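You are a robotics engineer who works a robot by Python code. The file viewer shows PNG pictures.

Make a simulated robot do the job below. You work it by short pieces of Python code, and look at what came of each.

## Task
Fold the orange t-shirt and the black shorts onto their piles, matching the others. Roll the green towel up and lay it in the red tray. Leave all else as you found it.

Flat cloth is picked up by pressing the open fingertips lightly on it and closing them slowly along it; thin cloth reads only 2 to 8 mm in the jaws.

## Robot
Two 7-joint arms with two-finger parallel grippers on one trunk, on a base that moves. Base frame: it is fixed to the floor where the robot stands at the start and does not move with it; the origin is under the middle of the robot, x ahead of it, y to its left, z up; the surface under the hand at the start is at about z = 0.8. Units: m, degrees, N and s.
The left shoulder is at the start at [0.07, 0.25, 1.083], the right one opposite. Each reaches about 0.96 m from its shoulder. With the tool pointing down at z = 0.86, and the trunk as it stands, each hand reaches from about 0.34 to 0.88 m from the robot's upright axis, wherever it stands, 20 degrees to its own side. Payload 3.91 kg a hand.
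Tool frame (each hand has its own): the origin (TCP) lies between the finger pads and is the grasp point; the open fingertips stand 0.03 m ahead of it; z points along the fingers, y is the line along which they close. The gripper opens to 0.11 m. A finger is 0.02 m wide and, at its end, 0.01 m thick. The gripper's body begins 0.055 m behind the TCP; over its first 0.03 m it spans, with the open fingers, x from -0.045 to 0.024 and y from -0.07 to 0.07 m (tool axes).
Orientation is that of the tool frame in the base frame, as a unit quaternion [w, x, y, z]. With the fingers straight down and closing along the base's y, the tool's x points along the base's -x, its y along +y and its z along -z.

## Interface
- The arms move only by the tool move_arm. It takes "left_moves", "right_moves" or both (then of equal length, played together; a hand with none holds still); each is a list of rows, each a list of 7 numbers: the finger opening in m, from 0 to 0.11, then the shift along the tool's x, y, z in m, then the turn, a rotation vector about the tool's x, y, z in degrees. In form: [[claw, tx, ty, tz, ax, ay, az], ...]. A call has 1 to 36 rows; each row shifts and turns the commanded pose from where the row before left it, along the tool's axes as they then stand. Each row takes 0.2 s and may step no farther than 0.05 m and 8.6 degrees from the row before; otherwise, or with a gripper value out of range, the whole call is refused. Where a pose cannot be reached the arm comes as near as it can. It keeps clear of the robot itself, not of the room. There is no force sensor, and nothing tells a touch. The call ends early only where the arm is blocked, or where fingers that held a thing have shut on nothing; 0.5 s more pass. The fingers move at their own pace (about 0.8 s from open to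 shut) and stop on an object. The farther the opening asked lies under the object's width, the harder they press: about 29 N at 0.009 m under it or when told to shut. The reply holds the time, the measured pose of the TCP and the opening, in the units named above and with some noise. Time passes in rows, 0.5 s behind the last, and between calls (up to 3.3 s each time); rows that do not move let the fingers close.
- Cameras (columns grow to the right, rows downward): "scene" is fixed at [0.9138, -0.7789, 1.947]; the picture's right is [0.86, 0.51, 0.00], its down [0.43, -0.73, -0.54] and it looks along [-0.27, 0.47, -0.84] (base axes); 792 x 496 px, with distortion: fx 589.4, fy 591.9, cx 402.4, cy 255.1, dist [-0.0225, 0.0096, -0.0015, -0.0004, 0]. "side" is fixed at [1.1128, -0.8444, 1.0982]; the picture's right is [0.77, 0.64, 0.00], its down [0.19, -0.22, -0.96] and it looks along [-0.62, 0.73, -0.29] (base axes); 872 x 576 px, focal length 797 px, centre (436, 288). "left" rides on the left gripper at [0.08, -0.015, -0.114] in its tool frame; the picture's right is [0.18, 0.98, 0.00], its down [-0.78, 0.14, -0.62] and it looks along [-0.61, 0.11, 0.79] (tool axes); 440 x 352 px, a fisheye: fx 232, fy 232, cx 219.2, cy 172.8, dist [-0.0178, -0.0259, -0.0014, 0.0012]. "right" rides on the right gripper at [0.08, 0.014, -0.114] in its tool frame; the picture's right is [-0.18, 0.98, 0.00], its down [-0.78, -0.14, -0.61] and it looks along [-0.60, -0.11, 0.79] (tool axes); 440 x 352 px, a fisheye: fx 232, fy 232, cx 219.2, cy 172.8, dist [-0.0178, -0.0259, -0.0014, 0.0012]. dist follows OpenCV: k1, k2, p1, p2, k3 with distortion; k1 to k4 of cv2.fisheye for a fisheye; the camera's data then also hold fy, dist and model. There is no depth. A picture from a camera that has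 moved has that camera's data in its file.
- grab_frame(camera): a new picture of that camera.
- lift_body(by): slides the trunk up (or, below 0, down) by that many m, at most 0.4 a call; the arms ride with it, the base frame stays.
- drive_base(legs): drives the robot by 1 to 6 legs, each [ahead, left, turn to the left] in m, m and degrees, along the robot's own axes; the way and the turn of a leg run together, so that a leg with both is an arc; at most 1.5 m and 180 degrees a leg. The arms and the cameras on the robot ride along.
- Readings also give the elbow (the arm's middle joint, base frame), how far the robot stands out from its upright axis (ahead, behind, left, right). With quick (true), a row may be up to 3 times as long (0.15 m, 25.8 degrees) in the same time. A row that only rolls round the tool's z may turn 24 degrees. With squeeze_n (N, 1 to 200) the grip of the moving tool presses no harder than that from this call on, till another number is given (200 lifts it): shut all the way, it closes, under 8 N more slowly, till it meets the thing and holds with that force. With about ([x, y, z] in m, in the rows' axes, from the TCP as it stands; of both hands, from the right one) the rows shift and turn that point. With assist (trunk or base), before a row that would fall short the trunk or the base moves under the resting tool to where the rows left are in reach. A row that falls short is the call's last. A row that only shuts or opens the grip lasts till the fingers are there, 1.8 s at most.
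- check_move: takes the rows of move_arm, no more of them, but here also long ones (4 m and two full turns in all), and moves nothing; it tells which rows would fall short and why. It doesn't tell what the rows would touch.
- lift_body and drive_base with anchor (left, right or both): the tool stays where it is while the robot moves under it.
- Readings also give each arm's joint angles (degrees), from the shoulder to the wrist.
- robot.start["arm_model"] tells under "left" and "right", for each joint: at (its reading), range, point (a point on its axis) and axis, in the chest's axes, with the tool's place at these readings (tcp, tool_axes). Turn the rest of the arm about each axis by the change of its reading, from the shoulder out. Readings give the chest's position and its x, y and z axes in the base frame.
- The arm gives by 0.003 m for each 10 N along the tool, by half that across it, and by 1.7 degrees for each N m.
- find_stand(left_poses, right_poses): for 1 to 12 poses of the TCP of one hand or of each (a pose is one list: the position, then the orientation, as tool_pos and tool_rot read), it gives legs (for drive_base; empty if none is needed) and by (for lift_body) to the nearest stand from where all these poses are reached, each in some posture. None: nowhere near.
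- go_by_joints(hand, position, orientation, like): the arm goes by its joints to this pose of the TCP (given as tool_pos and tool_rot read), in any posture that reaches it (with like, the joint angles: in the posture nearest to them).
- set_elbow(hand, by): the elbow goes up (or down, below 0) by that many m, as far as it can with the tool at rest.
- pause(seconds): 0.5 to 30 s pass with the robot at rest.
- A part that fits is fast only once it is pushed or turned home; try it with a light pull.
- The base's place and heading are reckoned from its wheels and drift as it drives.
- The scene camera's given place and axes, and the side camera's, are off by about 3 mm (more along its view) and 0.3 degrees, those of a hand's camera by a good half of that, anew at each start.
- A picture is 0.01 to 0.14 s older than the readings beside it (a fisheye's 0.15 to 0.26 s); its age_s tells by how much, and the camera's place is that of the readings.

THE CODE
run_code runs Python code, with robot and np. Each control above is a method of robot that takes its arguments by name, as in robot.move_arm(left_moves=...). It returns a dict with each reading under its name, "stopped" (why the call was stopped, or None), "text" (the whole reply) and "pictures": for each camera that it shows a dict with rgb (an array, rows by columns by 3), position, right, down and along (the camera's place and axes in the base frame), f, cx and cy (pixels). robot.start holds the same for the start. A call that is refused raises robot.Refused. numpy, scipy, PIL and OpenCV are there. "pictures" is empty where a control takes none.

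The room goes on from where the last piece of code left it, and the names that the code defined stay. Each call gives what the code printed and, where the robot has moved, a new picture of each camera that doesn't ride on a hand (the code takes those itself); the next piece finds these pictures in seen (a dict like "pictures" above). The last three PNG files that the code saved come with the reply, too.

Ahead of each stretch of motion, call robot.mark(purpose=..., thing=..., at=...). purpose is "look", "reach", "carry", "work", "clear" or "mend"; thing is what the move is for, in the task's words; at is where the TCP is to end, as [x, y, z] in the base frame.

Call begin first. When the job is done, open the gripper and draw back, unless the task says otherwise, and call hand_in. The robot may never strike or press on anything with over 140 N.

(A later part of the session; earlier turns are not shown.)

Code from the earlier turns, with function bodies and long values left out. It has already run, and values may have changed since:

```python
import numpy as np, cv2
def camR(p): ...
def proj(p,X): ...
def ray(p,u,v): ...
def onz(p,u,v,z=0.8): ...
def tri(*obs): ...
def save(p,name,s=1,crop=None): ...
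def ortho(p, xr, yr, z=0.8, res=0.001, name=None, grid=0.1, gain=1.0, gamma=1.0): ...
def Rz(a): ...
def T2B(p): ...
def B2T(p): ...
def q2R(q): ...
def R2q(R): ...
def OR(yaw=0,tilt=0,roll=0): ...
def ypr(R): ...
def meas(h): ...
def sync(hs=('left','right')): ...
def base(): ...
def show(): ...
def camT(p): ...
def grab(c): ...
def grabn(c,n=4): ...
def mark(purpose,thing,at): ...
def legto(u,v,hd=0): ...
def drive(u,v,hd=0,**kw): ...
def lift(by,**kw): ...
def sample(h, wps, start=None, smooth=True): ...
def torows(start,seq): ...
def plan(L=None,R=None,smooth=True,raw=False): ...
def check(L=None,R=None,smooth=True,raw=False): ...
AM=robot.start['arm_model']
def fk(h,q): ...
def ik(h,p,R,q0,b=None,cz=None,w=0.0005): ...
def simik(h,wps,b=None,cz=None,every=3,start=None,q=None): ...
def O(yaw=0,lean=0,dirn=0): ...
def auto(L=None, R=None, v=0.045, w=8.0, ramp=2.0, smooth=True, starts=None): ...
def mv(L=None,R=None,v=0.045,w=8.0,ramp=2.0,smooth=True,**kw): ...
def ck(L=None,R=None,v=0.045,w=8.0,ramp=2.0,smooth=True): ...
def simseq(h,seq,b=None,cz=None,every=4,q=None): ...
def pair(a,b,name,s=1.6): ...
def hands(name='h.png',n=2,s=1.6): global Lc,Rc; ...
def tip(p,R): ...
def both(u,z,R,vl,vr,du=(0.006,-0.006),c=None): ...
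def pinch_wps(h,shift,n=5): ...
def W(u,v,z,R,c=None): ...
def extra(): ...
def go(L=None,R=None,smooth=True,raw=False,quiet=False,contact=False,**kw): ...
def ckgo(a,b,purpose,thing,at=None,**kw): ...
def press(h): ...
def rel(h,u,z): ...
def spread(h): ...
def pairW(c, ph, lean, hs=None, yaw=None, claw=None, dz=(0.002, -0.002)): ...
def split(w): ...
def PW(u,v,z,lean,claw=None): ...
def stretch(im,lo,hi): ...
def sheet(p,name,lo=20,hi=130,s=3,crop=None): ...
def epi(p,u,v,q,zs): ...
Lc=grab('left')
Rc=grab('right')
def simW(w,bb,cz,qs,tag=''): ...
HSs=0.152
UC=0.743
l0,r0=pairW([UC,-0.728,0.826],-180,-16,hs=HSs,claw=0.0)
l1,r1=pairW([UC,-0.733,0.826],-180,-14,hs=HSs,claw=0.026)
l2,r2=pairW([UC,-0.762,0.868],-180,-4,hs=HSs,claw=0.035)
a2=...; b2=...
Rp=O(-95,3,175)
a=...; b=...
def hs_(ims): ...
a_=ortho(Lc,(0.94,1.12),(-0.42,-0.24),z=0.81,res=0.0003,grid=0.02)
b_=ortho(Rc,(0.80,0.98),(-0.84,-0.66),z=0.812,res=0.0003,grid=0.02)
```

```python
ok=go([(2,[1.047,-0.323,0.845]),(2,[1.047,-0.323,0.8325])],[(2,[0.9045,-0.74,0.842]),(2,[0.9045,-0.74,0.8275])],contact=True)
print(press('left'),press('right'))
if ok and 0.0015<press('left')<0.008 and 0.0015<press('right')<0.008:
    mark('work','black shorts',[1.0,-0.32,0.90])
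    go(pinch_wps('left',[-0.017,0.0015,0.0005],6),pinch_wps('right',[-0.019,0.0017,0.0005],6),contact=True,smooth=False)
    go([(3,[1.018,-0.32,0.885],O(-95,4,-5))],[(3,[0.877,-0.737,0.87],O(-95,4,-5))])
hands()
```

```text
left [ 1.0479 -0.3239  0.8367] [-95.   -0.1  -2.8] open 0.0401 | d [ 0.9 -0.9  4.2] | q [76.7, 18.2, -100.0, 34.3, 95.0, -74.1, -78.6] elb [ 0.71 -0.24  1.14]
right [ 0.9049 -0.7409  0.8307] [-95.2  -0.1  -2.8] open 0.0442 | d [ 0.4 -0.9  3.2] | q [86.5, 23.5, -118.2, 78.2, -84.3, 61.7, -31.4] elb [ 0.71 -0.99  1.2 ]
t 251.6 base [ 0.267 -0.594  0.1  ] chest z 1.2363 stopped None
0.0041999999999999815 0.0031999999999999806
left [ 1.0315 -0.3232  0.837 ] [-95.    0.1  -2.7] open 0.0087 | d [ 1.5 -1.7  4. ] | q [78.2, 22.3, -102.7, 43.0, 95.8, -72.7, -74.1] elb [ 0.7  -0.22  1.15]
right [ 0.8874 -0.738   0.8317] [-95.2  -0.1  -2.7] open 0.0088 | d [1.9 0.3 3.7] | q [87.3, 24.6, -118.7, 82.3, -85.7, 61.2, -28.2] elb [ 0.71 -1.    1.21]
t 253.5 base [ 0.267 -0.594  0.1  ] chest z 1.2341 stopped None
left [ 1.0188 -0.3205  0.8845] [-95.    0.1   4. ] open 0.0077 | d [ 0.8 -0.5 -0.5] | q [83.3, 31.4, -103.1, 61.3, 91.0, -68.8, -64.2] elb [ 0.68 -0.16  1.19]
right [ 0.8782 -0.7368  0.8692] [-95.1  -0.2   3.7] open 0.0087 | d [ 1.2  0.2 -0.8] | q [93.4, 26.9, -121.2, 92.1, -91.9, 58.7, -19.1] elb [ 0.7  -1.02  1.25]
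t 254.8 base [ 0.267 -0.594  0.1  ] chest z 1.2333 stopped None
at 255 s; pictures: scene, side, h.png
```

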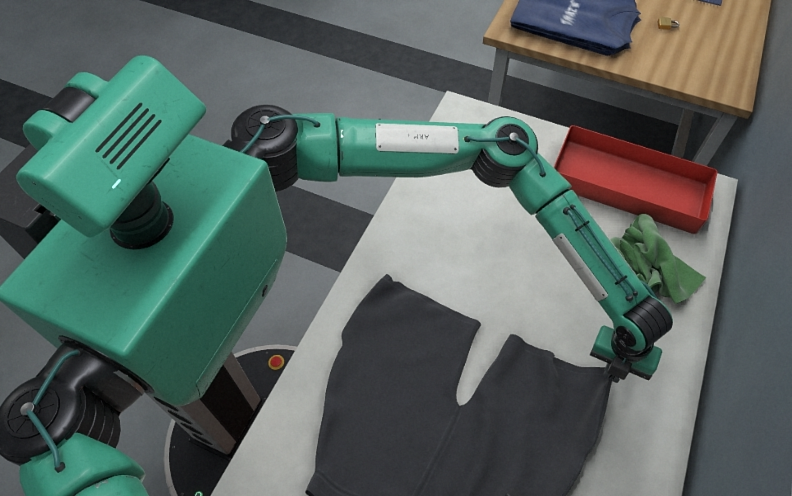

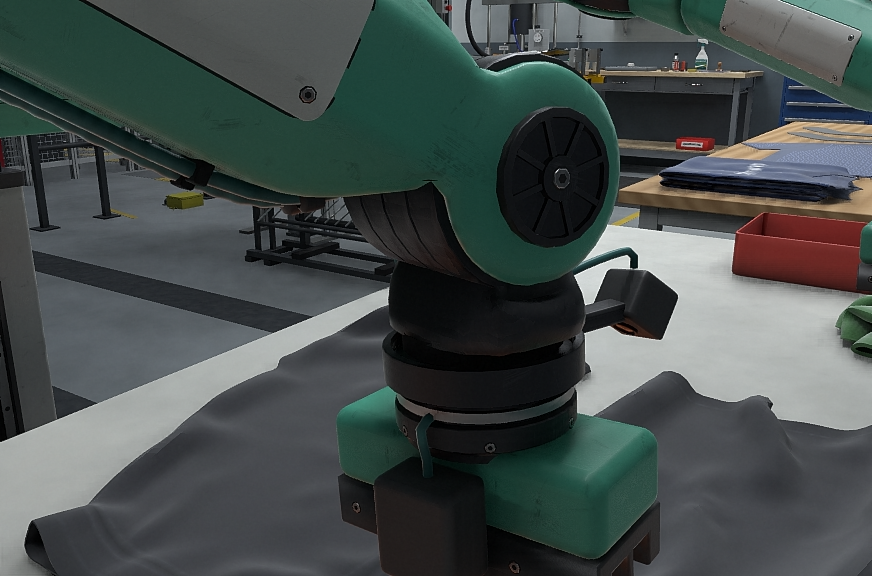

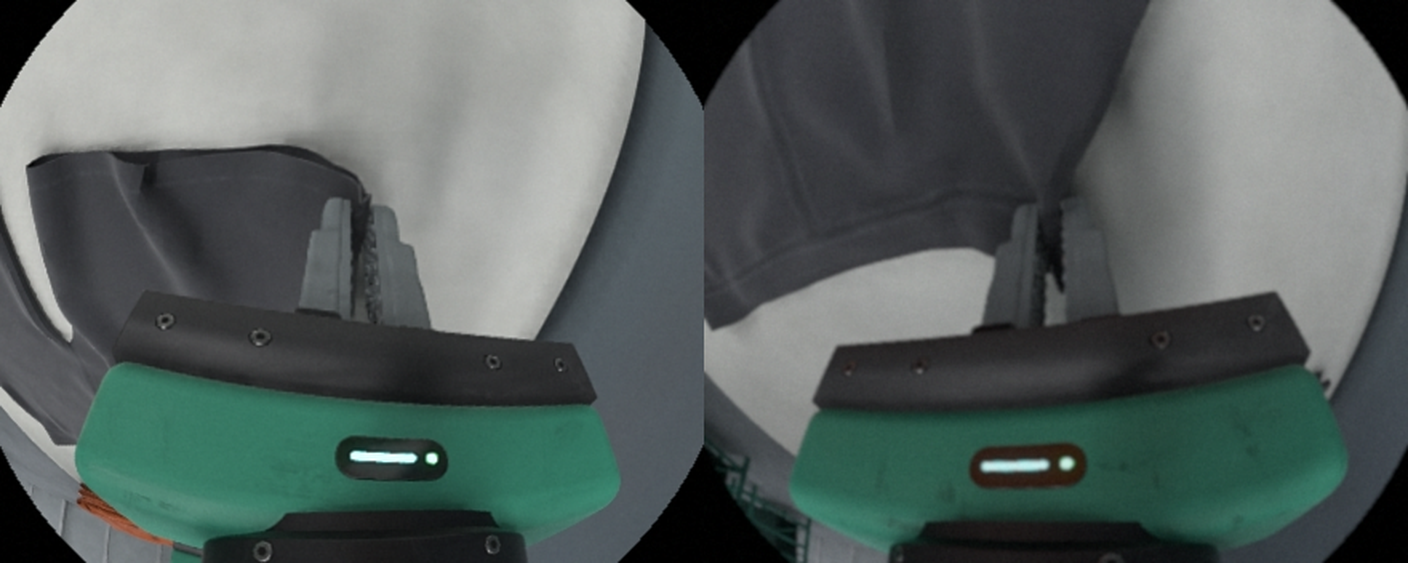

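```python
show()
S=grab('scene'); D=grab('side')
save(S['rgb'],'s.png'); save(D['rgb'],'d.png')
hands()
import inspect
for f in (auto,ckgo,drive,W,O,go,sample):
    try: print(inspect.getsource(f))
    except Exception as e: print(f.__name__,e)
```

```text
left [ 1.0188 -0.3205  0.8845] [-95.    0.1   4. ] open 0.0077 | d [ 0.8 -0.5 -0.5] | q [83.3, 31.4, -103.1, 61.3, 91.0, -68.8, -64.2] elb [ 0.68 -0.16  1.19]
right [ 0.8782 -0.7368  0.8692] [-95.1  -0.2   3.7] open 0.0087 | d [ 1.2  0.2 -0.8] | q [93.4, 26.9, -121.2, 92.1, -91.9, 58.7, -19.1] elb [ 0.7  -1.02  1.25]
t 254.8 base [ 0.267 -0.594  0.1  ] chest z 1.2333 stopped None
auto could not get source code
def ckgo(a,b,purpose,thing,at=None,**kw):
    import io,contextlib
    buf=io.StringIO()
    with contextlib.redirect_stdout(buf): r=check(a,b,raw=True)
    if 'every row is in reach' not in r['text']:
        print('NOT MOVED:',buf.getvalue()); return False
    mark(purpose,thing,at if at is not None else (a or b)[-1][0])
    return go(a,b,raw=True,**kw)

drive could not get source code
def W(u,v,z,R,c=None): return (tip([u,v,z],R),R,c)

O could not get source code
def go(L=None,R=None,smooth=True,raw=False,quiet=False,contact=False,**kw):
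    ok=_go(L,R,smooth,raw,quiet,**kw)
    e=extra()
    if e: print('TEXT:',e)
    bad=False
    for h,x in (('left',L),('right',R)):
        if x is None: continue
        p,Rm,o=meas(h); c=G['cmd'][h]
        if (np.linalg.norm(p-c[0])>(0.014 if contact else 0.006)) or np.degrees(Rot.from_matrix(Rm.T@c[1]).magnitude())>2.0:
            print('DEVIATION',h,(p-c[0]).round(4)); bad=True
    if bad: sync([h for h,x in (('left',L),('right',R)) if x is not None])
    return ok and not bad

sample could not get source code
at 255 s; pictures: s.png, d.png, h.png
```

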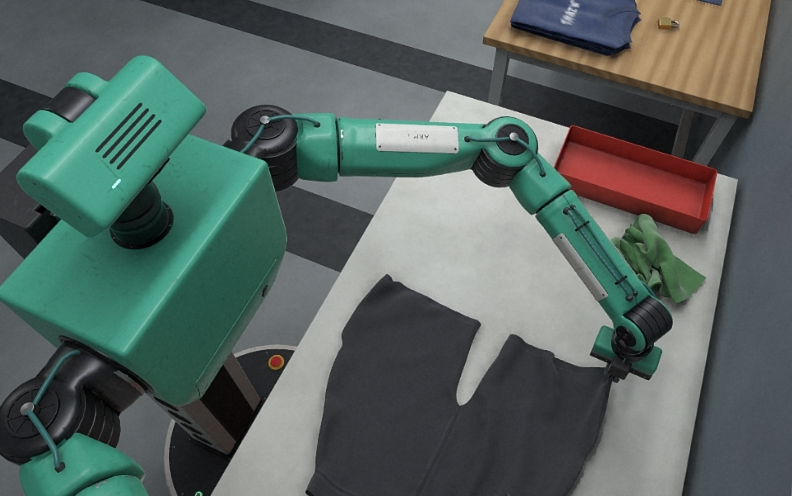

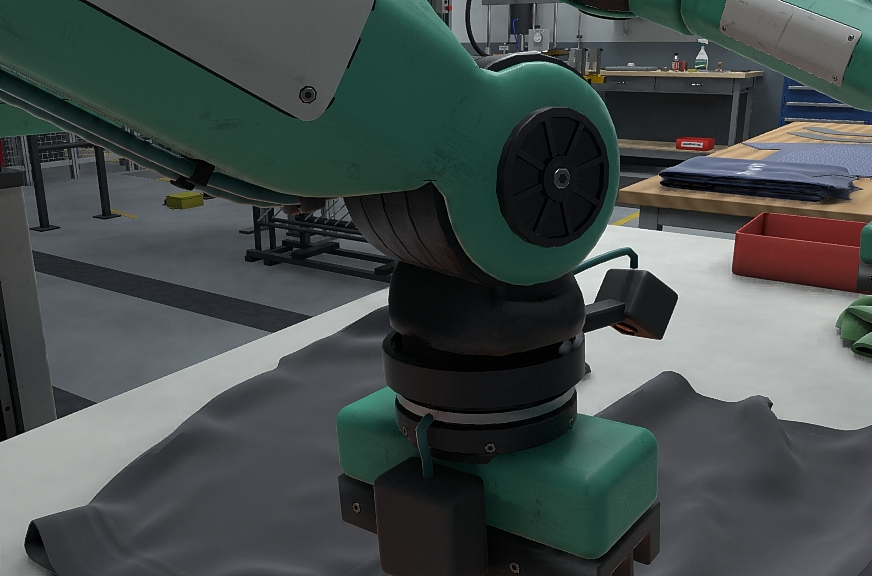

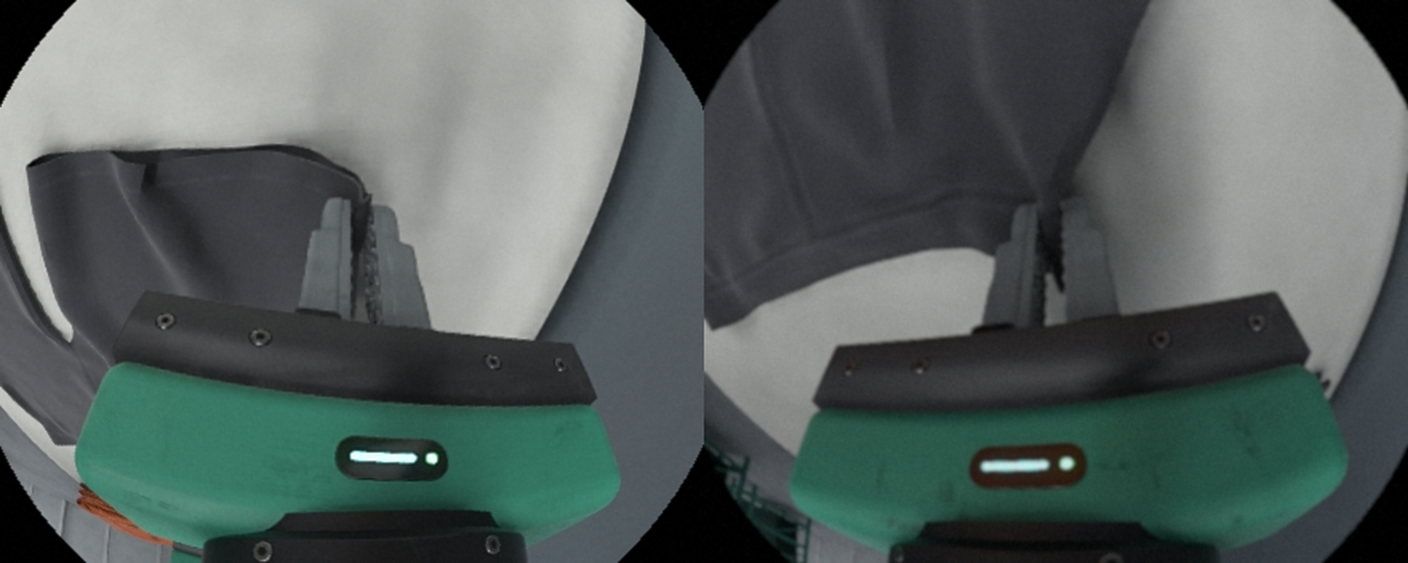

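```python
R1=O(-95,8,-5); R2=O(-95,38,-5)
LA=[W(0.96,-0.318,0.945,O(-95,6,-5)),W(0.878,-0.311,1.005,R1)]
RA=[W(0.866,-0.736,0.868,O(-95,6,-5)),W(0.838,-0.734,0.892,R1)]
a,b=auto(LA,RA,v=0.04)
check(a,b,raw=True)
ql=simseq('left',a,every=20); qr=simseq('right',b,every=20)
d=np.array([-0.2,0.014,0]); b2=base()+d
st={'left':[a[-1][0]+d,R1,0],'right':[b[-1][0]+d,R1,0]}
LC=[W(0.58,-0.290,0.925,O(-95,24,-5)),W(0.515,-0.285,0.83,R2),W(0.47,-0.281,0.85,R2),W(0.46,-0.281,0.92,O(-95,20,-5))]
RC=[W(0.612,-0.719,0.862,O(-95,24,-5)),W(0.587,-0.717,0.822,R2),W(0.545,-0.714,0.84,R2),W(0.53,-0.714,0.92,O(-95,20,-5))]
a2,b2s=auto(LC,RC,v=0.04,starts=st)
simseq('left',a2,b=b2,q=ql,every=2); simseq('right',b2s,b=b2,q=qr,every=2)
print(np.array(AM['left']['range']),np.array(AM['right']['range']))
```

```text
left rows 7 max step 0.038 turn 0.7
right rows 7 max step 0.013 turn 0.7
every row is in reach
left 7 [ 0.87 -0.31  1.03] q [  98.   52. -102.  103.   88.  -78.  -44.] err 0.000 0.0 elb [ 0.59 -0.04  1.27]
right 7 [ 0.83 -0.73  0.92] q [ 100.   31. -122.  105.  -98.   60.   -9.] err 0.000 0.0 elb [ 0.68 -1.04  1.28]
left 2 [ 0.63 -0.29  1.01] q [  96.   58. -104.  114.   78.  -72.  -37.] err 0.000 0.0 elb [0.36 0.   1.25]
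left 4 [ 0.57 -0.29  0.96] q [  89.   66. -107.  127.   57.  -65.  -25.] err 0.000 0.0 elb [0.31 0.03 1.23]
left 6 [ 0.53 -0.29  0.89] q [  78.   69. -111.  132.   31.  -59.  -12.] err 0.000 0.0 elb [0.29 0.04 1.19]
left 8 [ 0.48 -0.28  0.86] q [  66.   72. -114.  137.    6.  -59.    0.] err 0.000 0.0 elb [0.26 0.05 1.17]
left 10 [ 0.45 -0.28  0.91] q [  74.   77. -111.  142.   29.  -62.  -12.] err 0.007 1.0 elb [0.24 0.06 1.2 ]
left 11 [ 0.45 -0.28  0.94] q [  79.   77. -107.  142.   47.  -67.  -20.] err 0.010 1.9 elb [0.24 0.06 1.21]
left 12 [ 0.45 -0.28  0.95] q [  81.   77. -105.  142.   53.  -69.  -22.] err 0.009 1.9 elb [0.24 0.06 1.21]
right 2 [ 0.62 -0.72  0.91] q [  99.   32. -124.  110. -108.   59.    0.] err 0.000 0.0 elb [ 0.48 -1.02  1.28]
right 4 [ 0.6  -0.72  0.89] q [  96.   32. -125.  116. -127.   62.   14.] err 0.000 0.0 elb [ 0.48 -1.03  1.26]
right 6 [ 0.59 -0.72  0.86] q [  91.   31. -127.  119. -143.   67.   24.] err 0.000 0.0 elb [ 0.49 -1.02  1.23]
right 8 [ 0.55 -0.71  0.85] q [  86.   30. -129.  124. -156.   76.   33.] err 0.000 0.0 elb [ 0.49 -1.01  1.2 ]
right 10 [ 0.52 -0.71  0.9 ] q [  92.   32. -125.  130. -140.   75.   28.] err 0.000 0.0 elb [ 0.48 -1.03  1.24]
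right 12 [ 0.52 -0.71  0.95] q [  99.   35. -120.  131. -122.   72.   19.] err 0.000 0.0 elb [ 0.47 -1.05  1.28]
[[ -66.  170.]
 [ -23.  147.]
 [-147.  147.]
 [   2.  144.]
 [-164.  164.]
 [-115.  115.]
 [-172.  172.]] [[ -66.  170.]
 [ -23.  147.]
 [-147.  147.]
 [   2.  144.]
 [-164.  164.]
 [-115.  115.]
 [-172.  172.]]
at 255 s; pictures: scene, side
```

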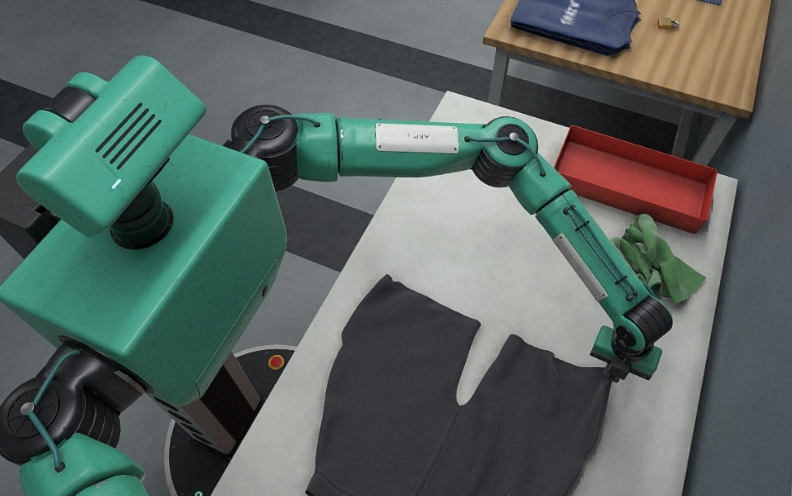

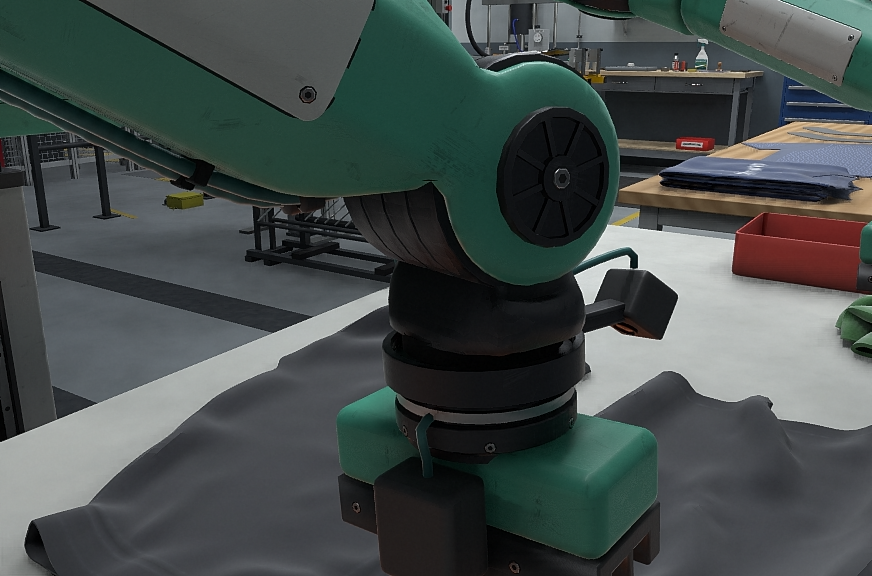

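```python
R1=O(-95,12,-5)
LA=[W(0.96,-0.317,0.945,O(-95,6,-5)),W(0.878,-0.311,1.005,O(-95,9,-5)),W(0.785,-0.303,1.028,R1)]
RA=[W(0.848,-0.735,0.877,O(-95,6,-5)),W(0.80,-0.731,0.912,O(-95,9,-5)),W(0.745,-0.727,0.925,R1)]
a,b=auto(LA,RA,v=0.04)
if ckgo(a,b,'work','black shorts',quiet=True):
    mark('work','black shorts',a[-1][0])
    drive(0.03,-0.61,0,anchor='both'); print(extra())
hands()
```

```text
left [ 0.7786 -0.2996  1.0569] [-94.8  -0.1  12.1] open 0.0078 | d [0. 0. 0.] | q [97.1, 41.2, -100.4, 74.5, 90.7, -75.0, -61.3] elb [ 0.41 -0.11  1.27]
right [ 0.7401 -0.7231  0.9533] [-94.8  -0.1  12.1] open 0.0087 | d [0. 0. 0.] | q [97.4, 20.9, -116.3, 79.1, -89.9, 62.3, -25.8] elb [ 0.48 -0.99  1.28]
t 263.5 base [ 0.03  -0.615 -0.3  ] chest z 1.2349 stopped None
[]
at 264 s; pictures: scene, side, h.png
```

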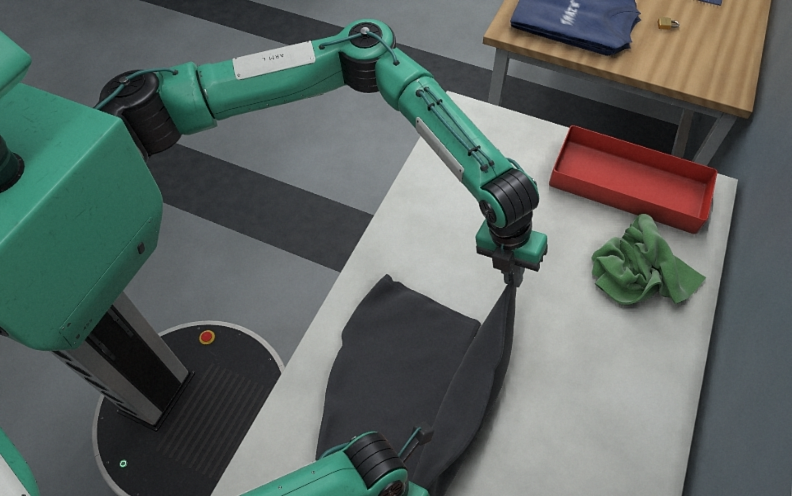

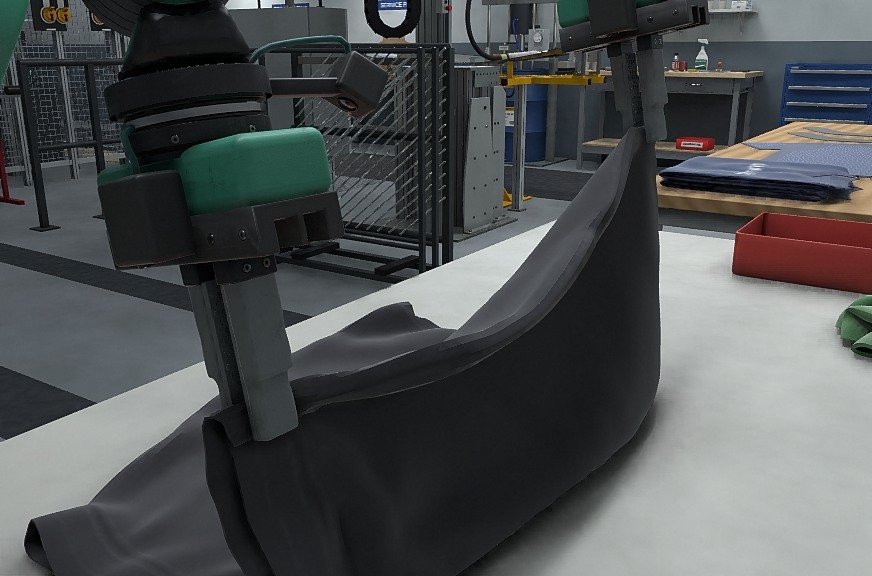

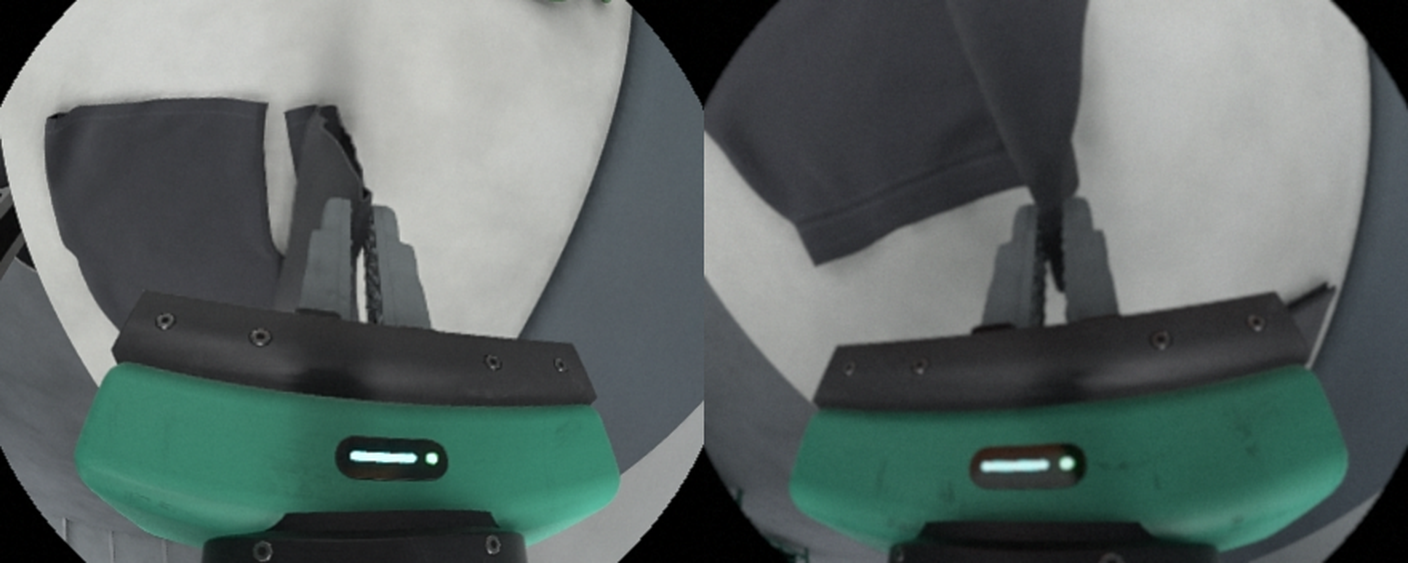

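```python
print('L hem outer',onz(Lc,(47/1.6,118/1.6),0.805),'hem inner',onz(Lc,(267/1.6,102/1.6),0.803),'far leg inner',onz(Lc,(286/1.6,109/1.6),0.803))
print('R waist corner',onz(Rc,((815-704)/1.6,265/1.6),0.805),'waist',onz(Rc,((1000-704)/1.6,194/1.6),0.805))
S=grabn('scene',2)
print('scene hem',onz(S,(387,275),0.805),onz(S,(480,323),0.803))
```

```text
Traceback (most recent call last):
  File "code88", line 1, in <module>
    print('L hem outer',onz(Lc,(47/1.6,118/1.6),0.805),'hem inner',onz(Lc,(267/1.6,102/1.6),0.803),'far leg inner',onz(Lc,(286/1.6,109/1.6),0.803))
                        ~~~^^^^^^^^^^^^^^^^^^^^^^^^^^^
TypeError: unsupported operand type(s) for -: 'tuple' and 'float'
at 264 s; pictures: none, as the robot has not moved
```

```python
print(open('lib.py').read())
print('L hem outer',onz(Lc,47/1.6,118/1.6,0.805),'hem inner',onz(Lc,267/1.6,102/1.6,0.803),'far leg inner',onz(Lc,286/1.6,109/1.6,0.803))
print('R waist corner',onz(Rc,(815-704)/1.6,265/1.6,0.805),'waist',onz(Rc,(1000-704)/1.6,194/1.6,0.805))
S=grabn('scene',2)
print('scene hem',onz(S,387,275,0.805),onz(S,480,323,0.803))
```

```text
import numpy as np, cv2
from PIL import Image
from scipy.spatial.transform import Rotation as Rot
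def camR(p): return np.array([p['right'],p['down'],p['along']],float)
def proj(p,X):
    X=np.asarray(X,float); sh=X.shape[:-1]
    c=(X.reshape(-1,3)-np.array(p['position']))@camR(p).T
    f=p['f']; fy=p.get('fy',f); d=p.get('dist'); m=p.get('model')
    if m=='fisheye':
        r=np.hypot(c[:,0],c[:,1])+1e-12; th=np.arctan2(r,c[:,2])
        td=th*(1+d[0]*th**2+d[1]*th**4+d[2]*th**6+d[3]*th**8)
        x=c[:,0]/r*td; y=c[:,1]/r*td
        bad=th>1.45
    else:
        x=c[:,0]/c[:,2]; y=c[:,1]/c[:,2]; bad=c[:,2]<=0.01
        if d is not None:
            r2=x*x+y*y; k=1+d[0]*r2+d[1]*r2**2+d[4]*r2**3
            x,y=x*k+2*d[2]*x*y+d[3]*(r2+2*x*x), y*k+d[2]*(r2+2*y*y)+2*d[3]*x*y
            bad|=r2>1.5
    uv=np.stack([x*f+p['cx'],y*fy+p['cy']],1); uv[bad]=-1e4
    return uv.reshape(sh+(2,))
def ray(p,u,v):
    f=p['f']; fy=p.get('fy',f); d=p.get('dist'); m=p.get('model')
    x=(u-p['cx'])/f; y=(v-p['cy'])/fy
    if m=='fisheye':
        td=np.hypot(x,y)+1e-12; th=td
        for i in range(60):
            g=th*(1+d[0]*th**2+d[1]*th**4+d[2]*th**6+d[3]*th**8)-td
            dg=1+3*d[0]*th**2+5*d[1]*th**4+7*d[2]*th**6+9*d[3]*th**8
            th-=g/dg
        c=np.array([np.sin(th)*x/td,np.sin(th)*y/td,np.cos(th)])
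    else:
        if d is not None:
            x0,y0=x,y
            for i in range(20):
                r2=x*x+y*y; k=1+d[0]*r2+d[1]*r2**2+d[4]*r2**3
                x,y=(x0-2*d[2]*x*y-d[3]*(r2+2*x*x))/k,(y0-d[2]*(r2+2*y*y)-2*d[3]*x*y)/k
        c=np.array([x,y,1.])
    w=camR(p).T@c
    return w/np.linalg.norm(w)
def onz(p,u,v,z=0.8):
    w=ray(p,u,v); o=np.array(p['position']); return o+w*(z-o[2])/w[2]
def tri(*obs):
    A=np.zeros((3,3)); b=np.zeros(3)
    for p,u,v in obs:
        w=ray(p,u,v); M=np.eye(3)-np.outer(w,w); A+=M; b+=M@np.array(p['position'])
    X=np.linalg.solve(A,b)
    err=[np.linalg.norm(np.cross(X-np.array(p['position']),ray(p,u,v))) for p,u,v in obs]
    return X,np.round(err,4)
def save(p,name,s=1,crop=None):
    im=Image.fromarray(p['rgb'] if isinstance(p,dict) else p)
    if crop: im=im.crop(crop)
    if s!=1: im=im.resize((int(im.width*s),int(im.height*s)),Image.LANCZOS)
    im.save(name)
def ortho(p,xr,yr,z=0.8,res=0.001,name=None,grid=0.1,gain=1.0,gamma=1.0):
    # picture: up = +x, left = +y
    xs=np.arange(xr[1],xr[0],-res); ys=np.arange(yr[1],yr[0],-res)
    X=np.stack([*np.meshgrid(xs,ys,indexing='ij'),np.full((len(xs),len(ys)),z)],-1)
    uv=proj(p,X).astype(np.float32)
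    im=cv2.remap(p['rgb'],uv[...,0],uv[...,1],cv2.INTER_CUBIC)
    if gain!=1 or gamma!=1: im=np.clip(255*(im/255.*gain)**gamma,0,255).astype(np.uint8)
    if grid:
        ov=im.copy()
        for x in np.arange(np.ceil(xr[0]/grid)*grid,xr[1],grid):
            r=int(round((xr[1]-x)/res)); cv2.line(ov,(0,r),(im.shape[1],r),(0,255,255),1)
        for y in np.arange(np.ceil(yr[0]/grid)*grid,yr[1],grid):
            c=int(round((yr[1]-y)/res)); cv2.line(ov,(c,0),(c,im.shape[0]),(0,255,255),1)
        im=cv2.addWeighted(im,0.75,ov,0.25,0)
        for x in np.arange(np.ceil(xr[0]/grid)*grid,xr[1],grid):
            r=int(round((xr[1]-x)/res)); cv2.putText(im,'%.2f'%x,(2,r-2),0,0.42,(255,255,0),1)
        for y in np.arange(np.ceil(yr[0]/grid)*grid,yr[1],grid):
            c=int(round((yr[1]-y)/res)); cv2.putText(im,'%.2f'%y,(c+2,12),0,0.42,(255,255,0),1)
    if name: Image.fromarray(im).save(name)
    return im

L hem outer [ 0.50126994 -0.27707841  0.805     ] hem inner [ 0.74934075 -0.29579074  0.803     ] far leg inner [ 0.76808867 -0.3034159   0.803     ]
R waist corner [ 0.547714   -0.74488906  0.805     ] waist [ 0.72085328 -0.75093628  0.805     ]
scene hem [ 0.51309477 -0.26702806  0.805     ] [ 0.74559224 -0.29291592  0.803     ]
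at 265 s; pictures: none, as the robot has not moved
```

```python
R2=O(-95,38,-5)
LC=[W(0.69,-0.296,1.005,O(-95,20,-5)),W(0.59,-0.293,0.93,O(-95,30,-5)),W(0.526,-0.293,0.83,R2)]
RC=[W(0.685,-0.722,0.912,O(-95,20,-5)),W(0.625,-0.720,0.872,O(-95,30,-5)),W(0.590,-0.720,0.824,R2)]
a,b=auto(LC,RC,v=0.035)
ckgo(a,b,'work','black shorts',contact=True)
hands()
S=grabn('scene',2); ortho(S,(0.4,0.9),(-0.85,-0.2),z=0.81,res=0.001,name='o.png',gamma=0.6)
```

```text
left [ 0.5077 -0.2921  0.8533] [-95.    0.3  37.9] open 0.0078 | d [ 0.1 -0.7 -0.3] | q [71.3, 70.9, -112.6, 127.3, 14.6, -51.0, -5.1] elb [0.24 0.01 1.18]
right [ 0.5713 -0.7183  0.8476] [-94.8  -0.1  37.9] open 0.0088 | d [-0.3  0.1 -0. ] | q [89.0, 23.5, -129.0, 114.5, -149.7, 70.0, 31.6] elb [ 0.47 -1.01  1.22]
t 267.7 base [ 0.03  -0.615 -0.3  ] chest z 1.2347 stopped None
at 268 s; pictures: scene, side, h.png, o.png
```

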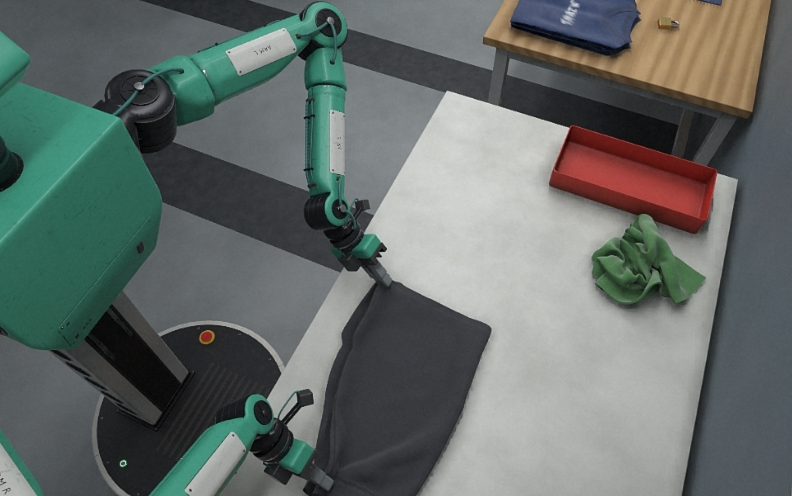

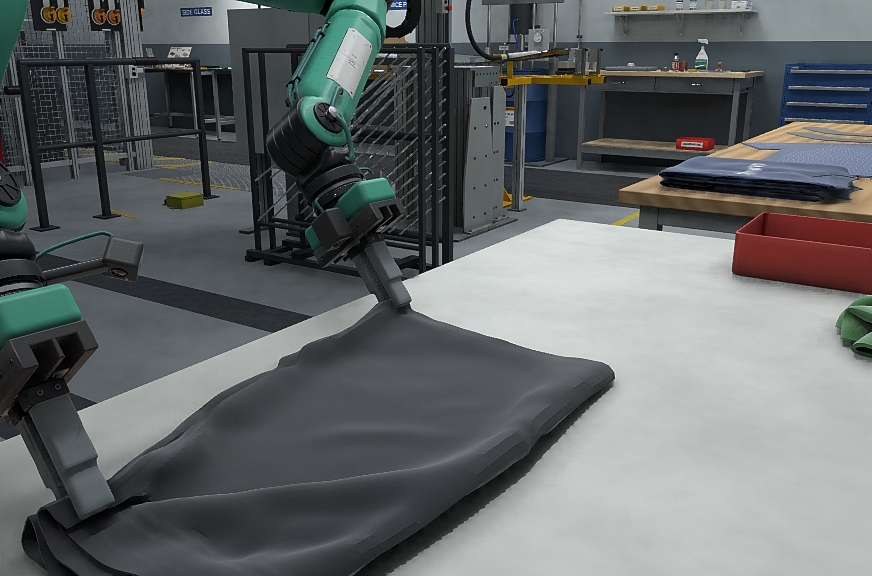

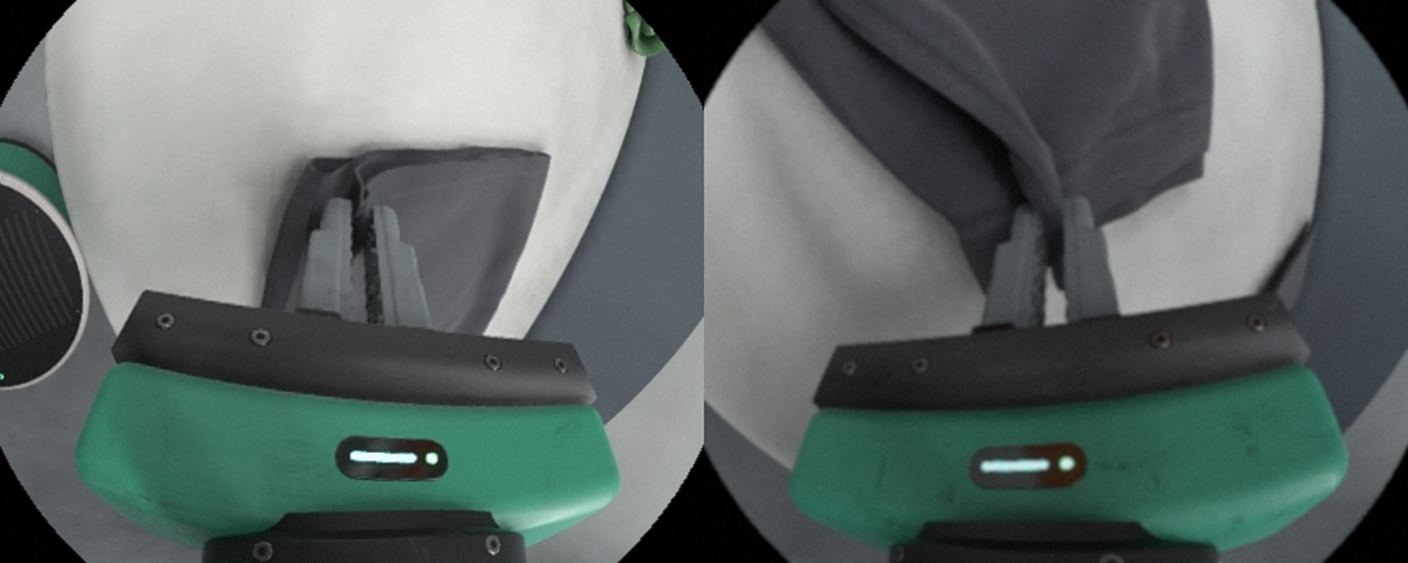

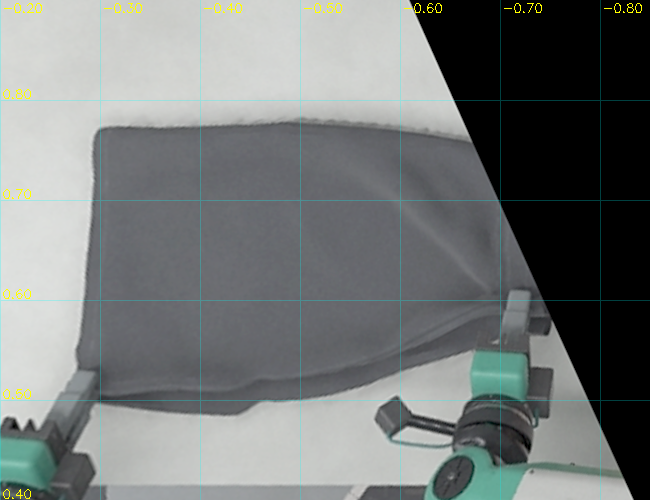

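```python
a,b=auto([W(0.511,-0.291,0.824,R2)],[W(0.576,-0.719,0.822,R2)],v=0.012)
ckgo(a,b,'work','black shorts',contact=True,quiet=True)
hands()
S=grabn('scene',2); ortho(S,(0.4,0.9),(-0.85,-0.2),z=0.81,res=0.001,name='o.png',gamma=0.6)
```

```text
at 269 s; pictures: scene, side, h.png, o.png
```

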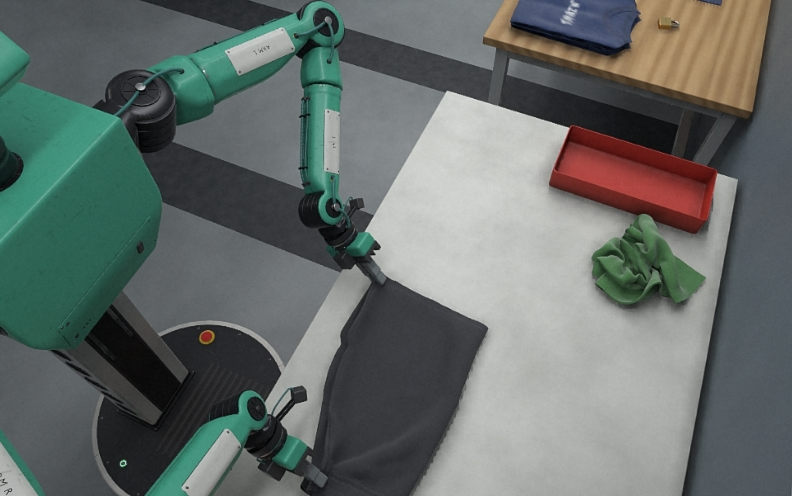

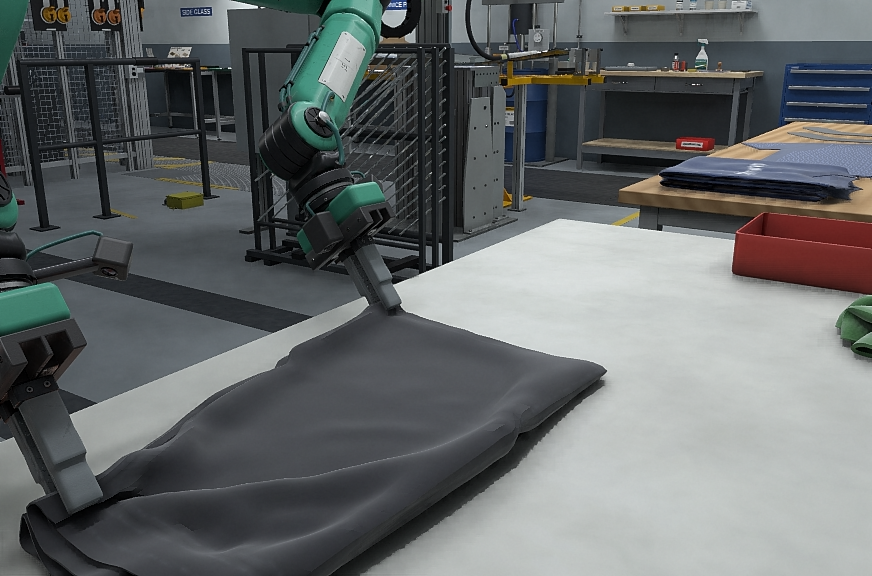

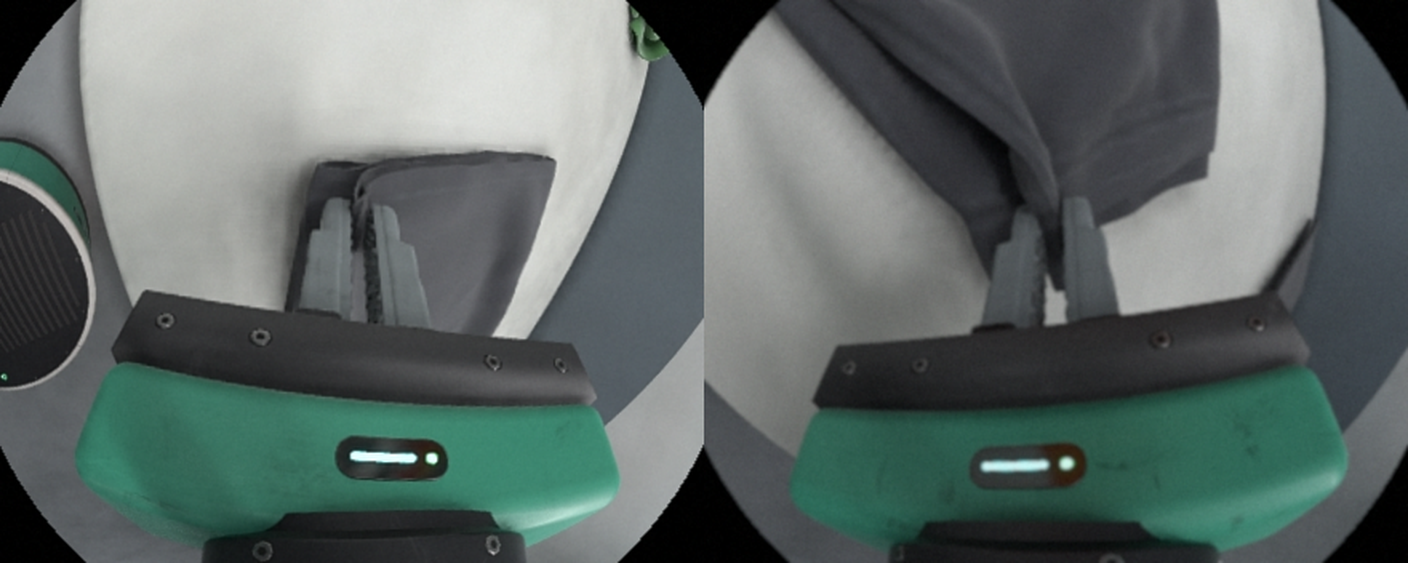

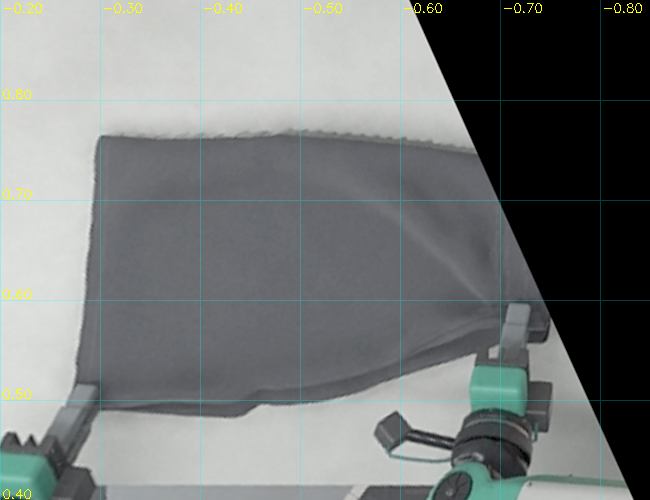

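```python
R3=O(-100,22,-5)
LD=[(3,)+W(0.507,-0.291,0.831,R2,0.03),(3,)+W(0.468,-0.288,0.832,R2,0.035),(3,)+W(0.458,-0.29,0.885,O(-97,30,-5),0.04)]
RD=[(3,)+W(0.572,-0.719,0.829,R2,0.03),(3,)+W(0.530,-0.716,0.830,R2,0.035),(3,)+W(0.52,-0.71,0.885,O(-97,30,-5),0.04)]
a=sample('left',LD); b=sample('right',RD)
ckgo(a,b,'clear','black shorts',contact=True)
hands()
S=grabn('scene',3); ortho(S,(0.4,0.9),(-0.85,-0.2),z=0.81,res=0.001,name='o.png',gamma=0.6)
```

```text
left [ 0.4429 -0.289   0.9108] [-96.6  -0.6  30. ] open 0.0398 | d [-0.2 -0.3 -0.2] | q [76.0, 79.9, -110.0, 139.7, 30.9, -58.5, -18.4] elb [0.18 0.03 1.21]
right [ 0.5052 -0.7083  0.9113] [-96.9  -0.8  29.8] open 0.0398 | d [0.2 0.4 0.3] | q [94.6, 25.6, -123.5, 126.6, -135.8, 75.3, 31.9] elb [ 0.47 -1.02  1.25]
t 271.1 base [ 0.03  -0.615 -0.3  ] chest z 1.2347 stopped None
at 271 s; pictures: scene, side, h.png, o.png
```

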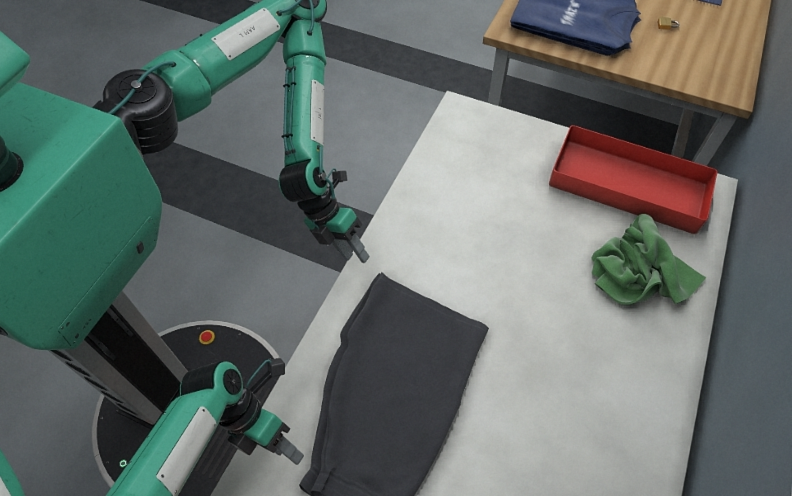

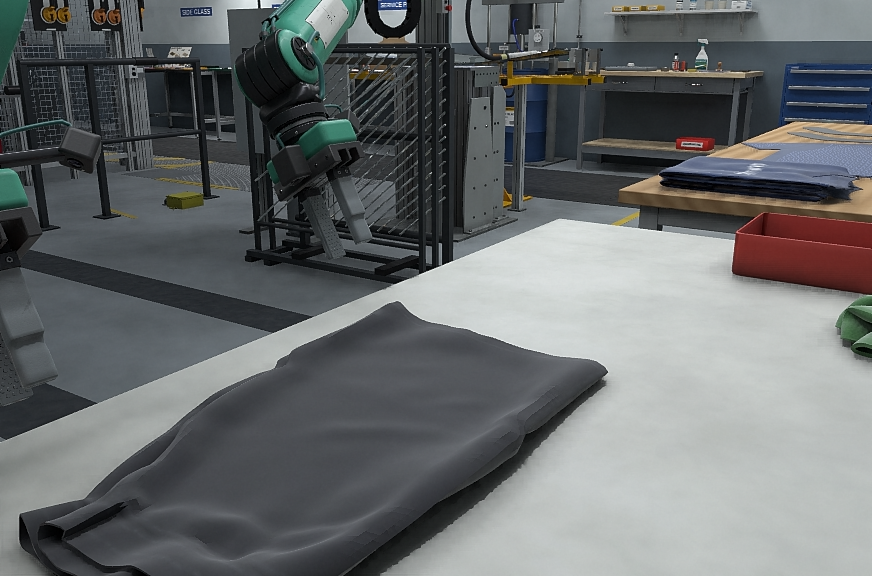

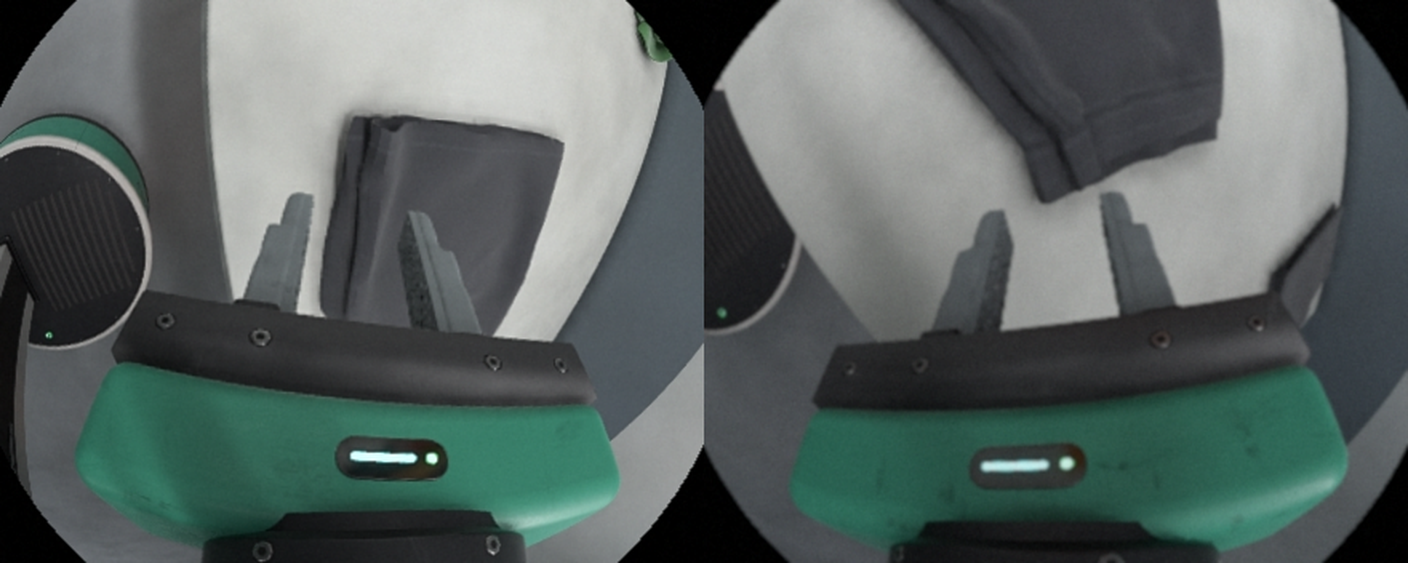

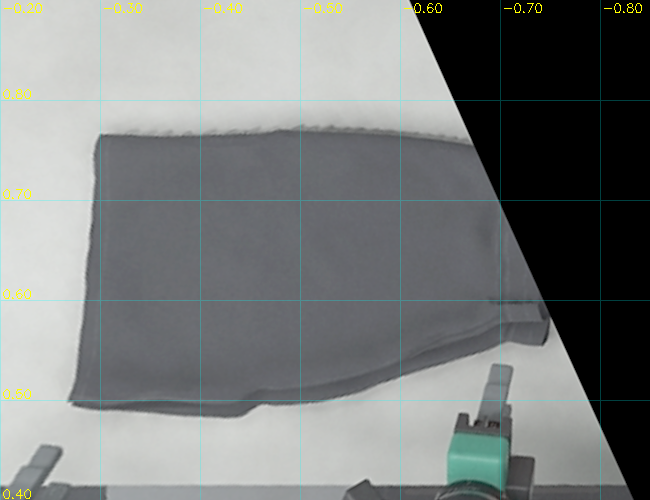

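```python
D=grabn('side',6)
def gm(im,g=0.5,k=1.0): return np.clip(255*(im/255.*k)**g,0,255).astype(np.uint8)
save(gm(D['rgb'][430:576,0:290],0.6,1.8),'a.png',4)
Rc=grabn('right',6); Lc=grabn('left',6)
save(gm(Rc['rgb'][10:150,160:350],0.7,1.8),'b.png',5)
save(gm(Lc['rgb'][50:200,180:380],0.7,1.8),'c.png',5)
```

```text
at 271 s; pictures: a.png, b.png, c.png
```

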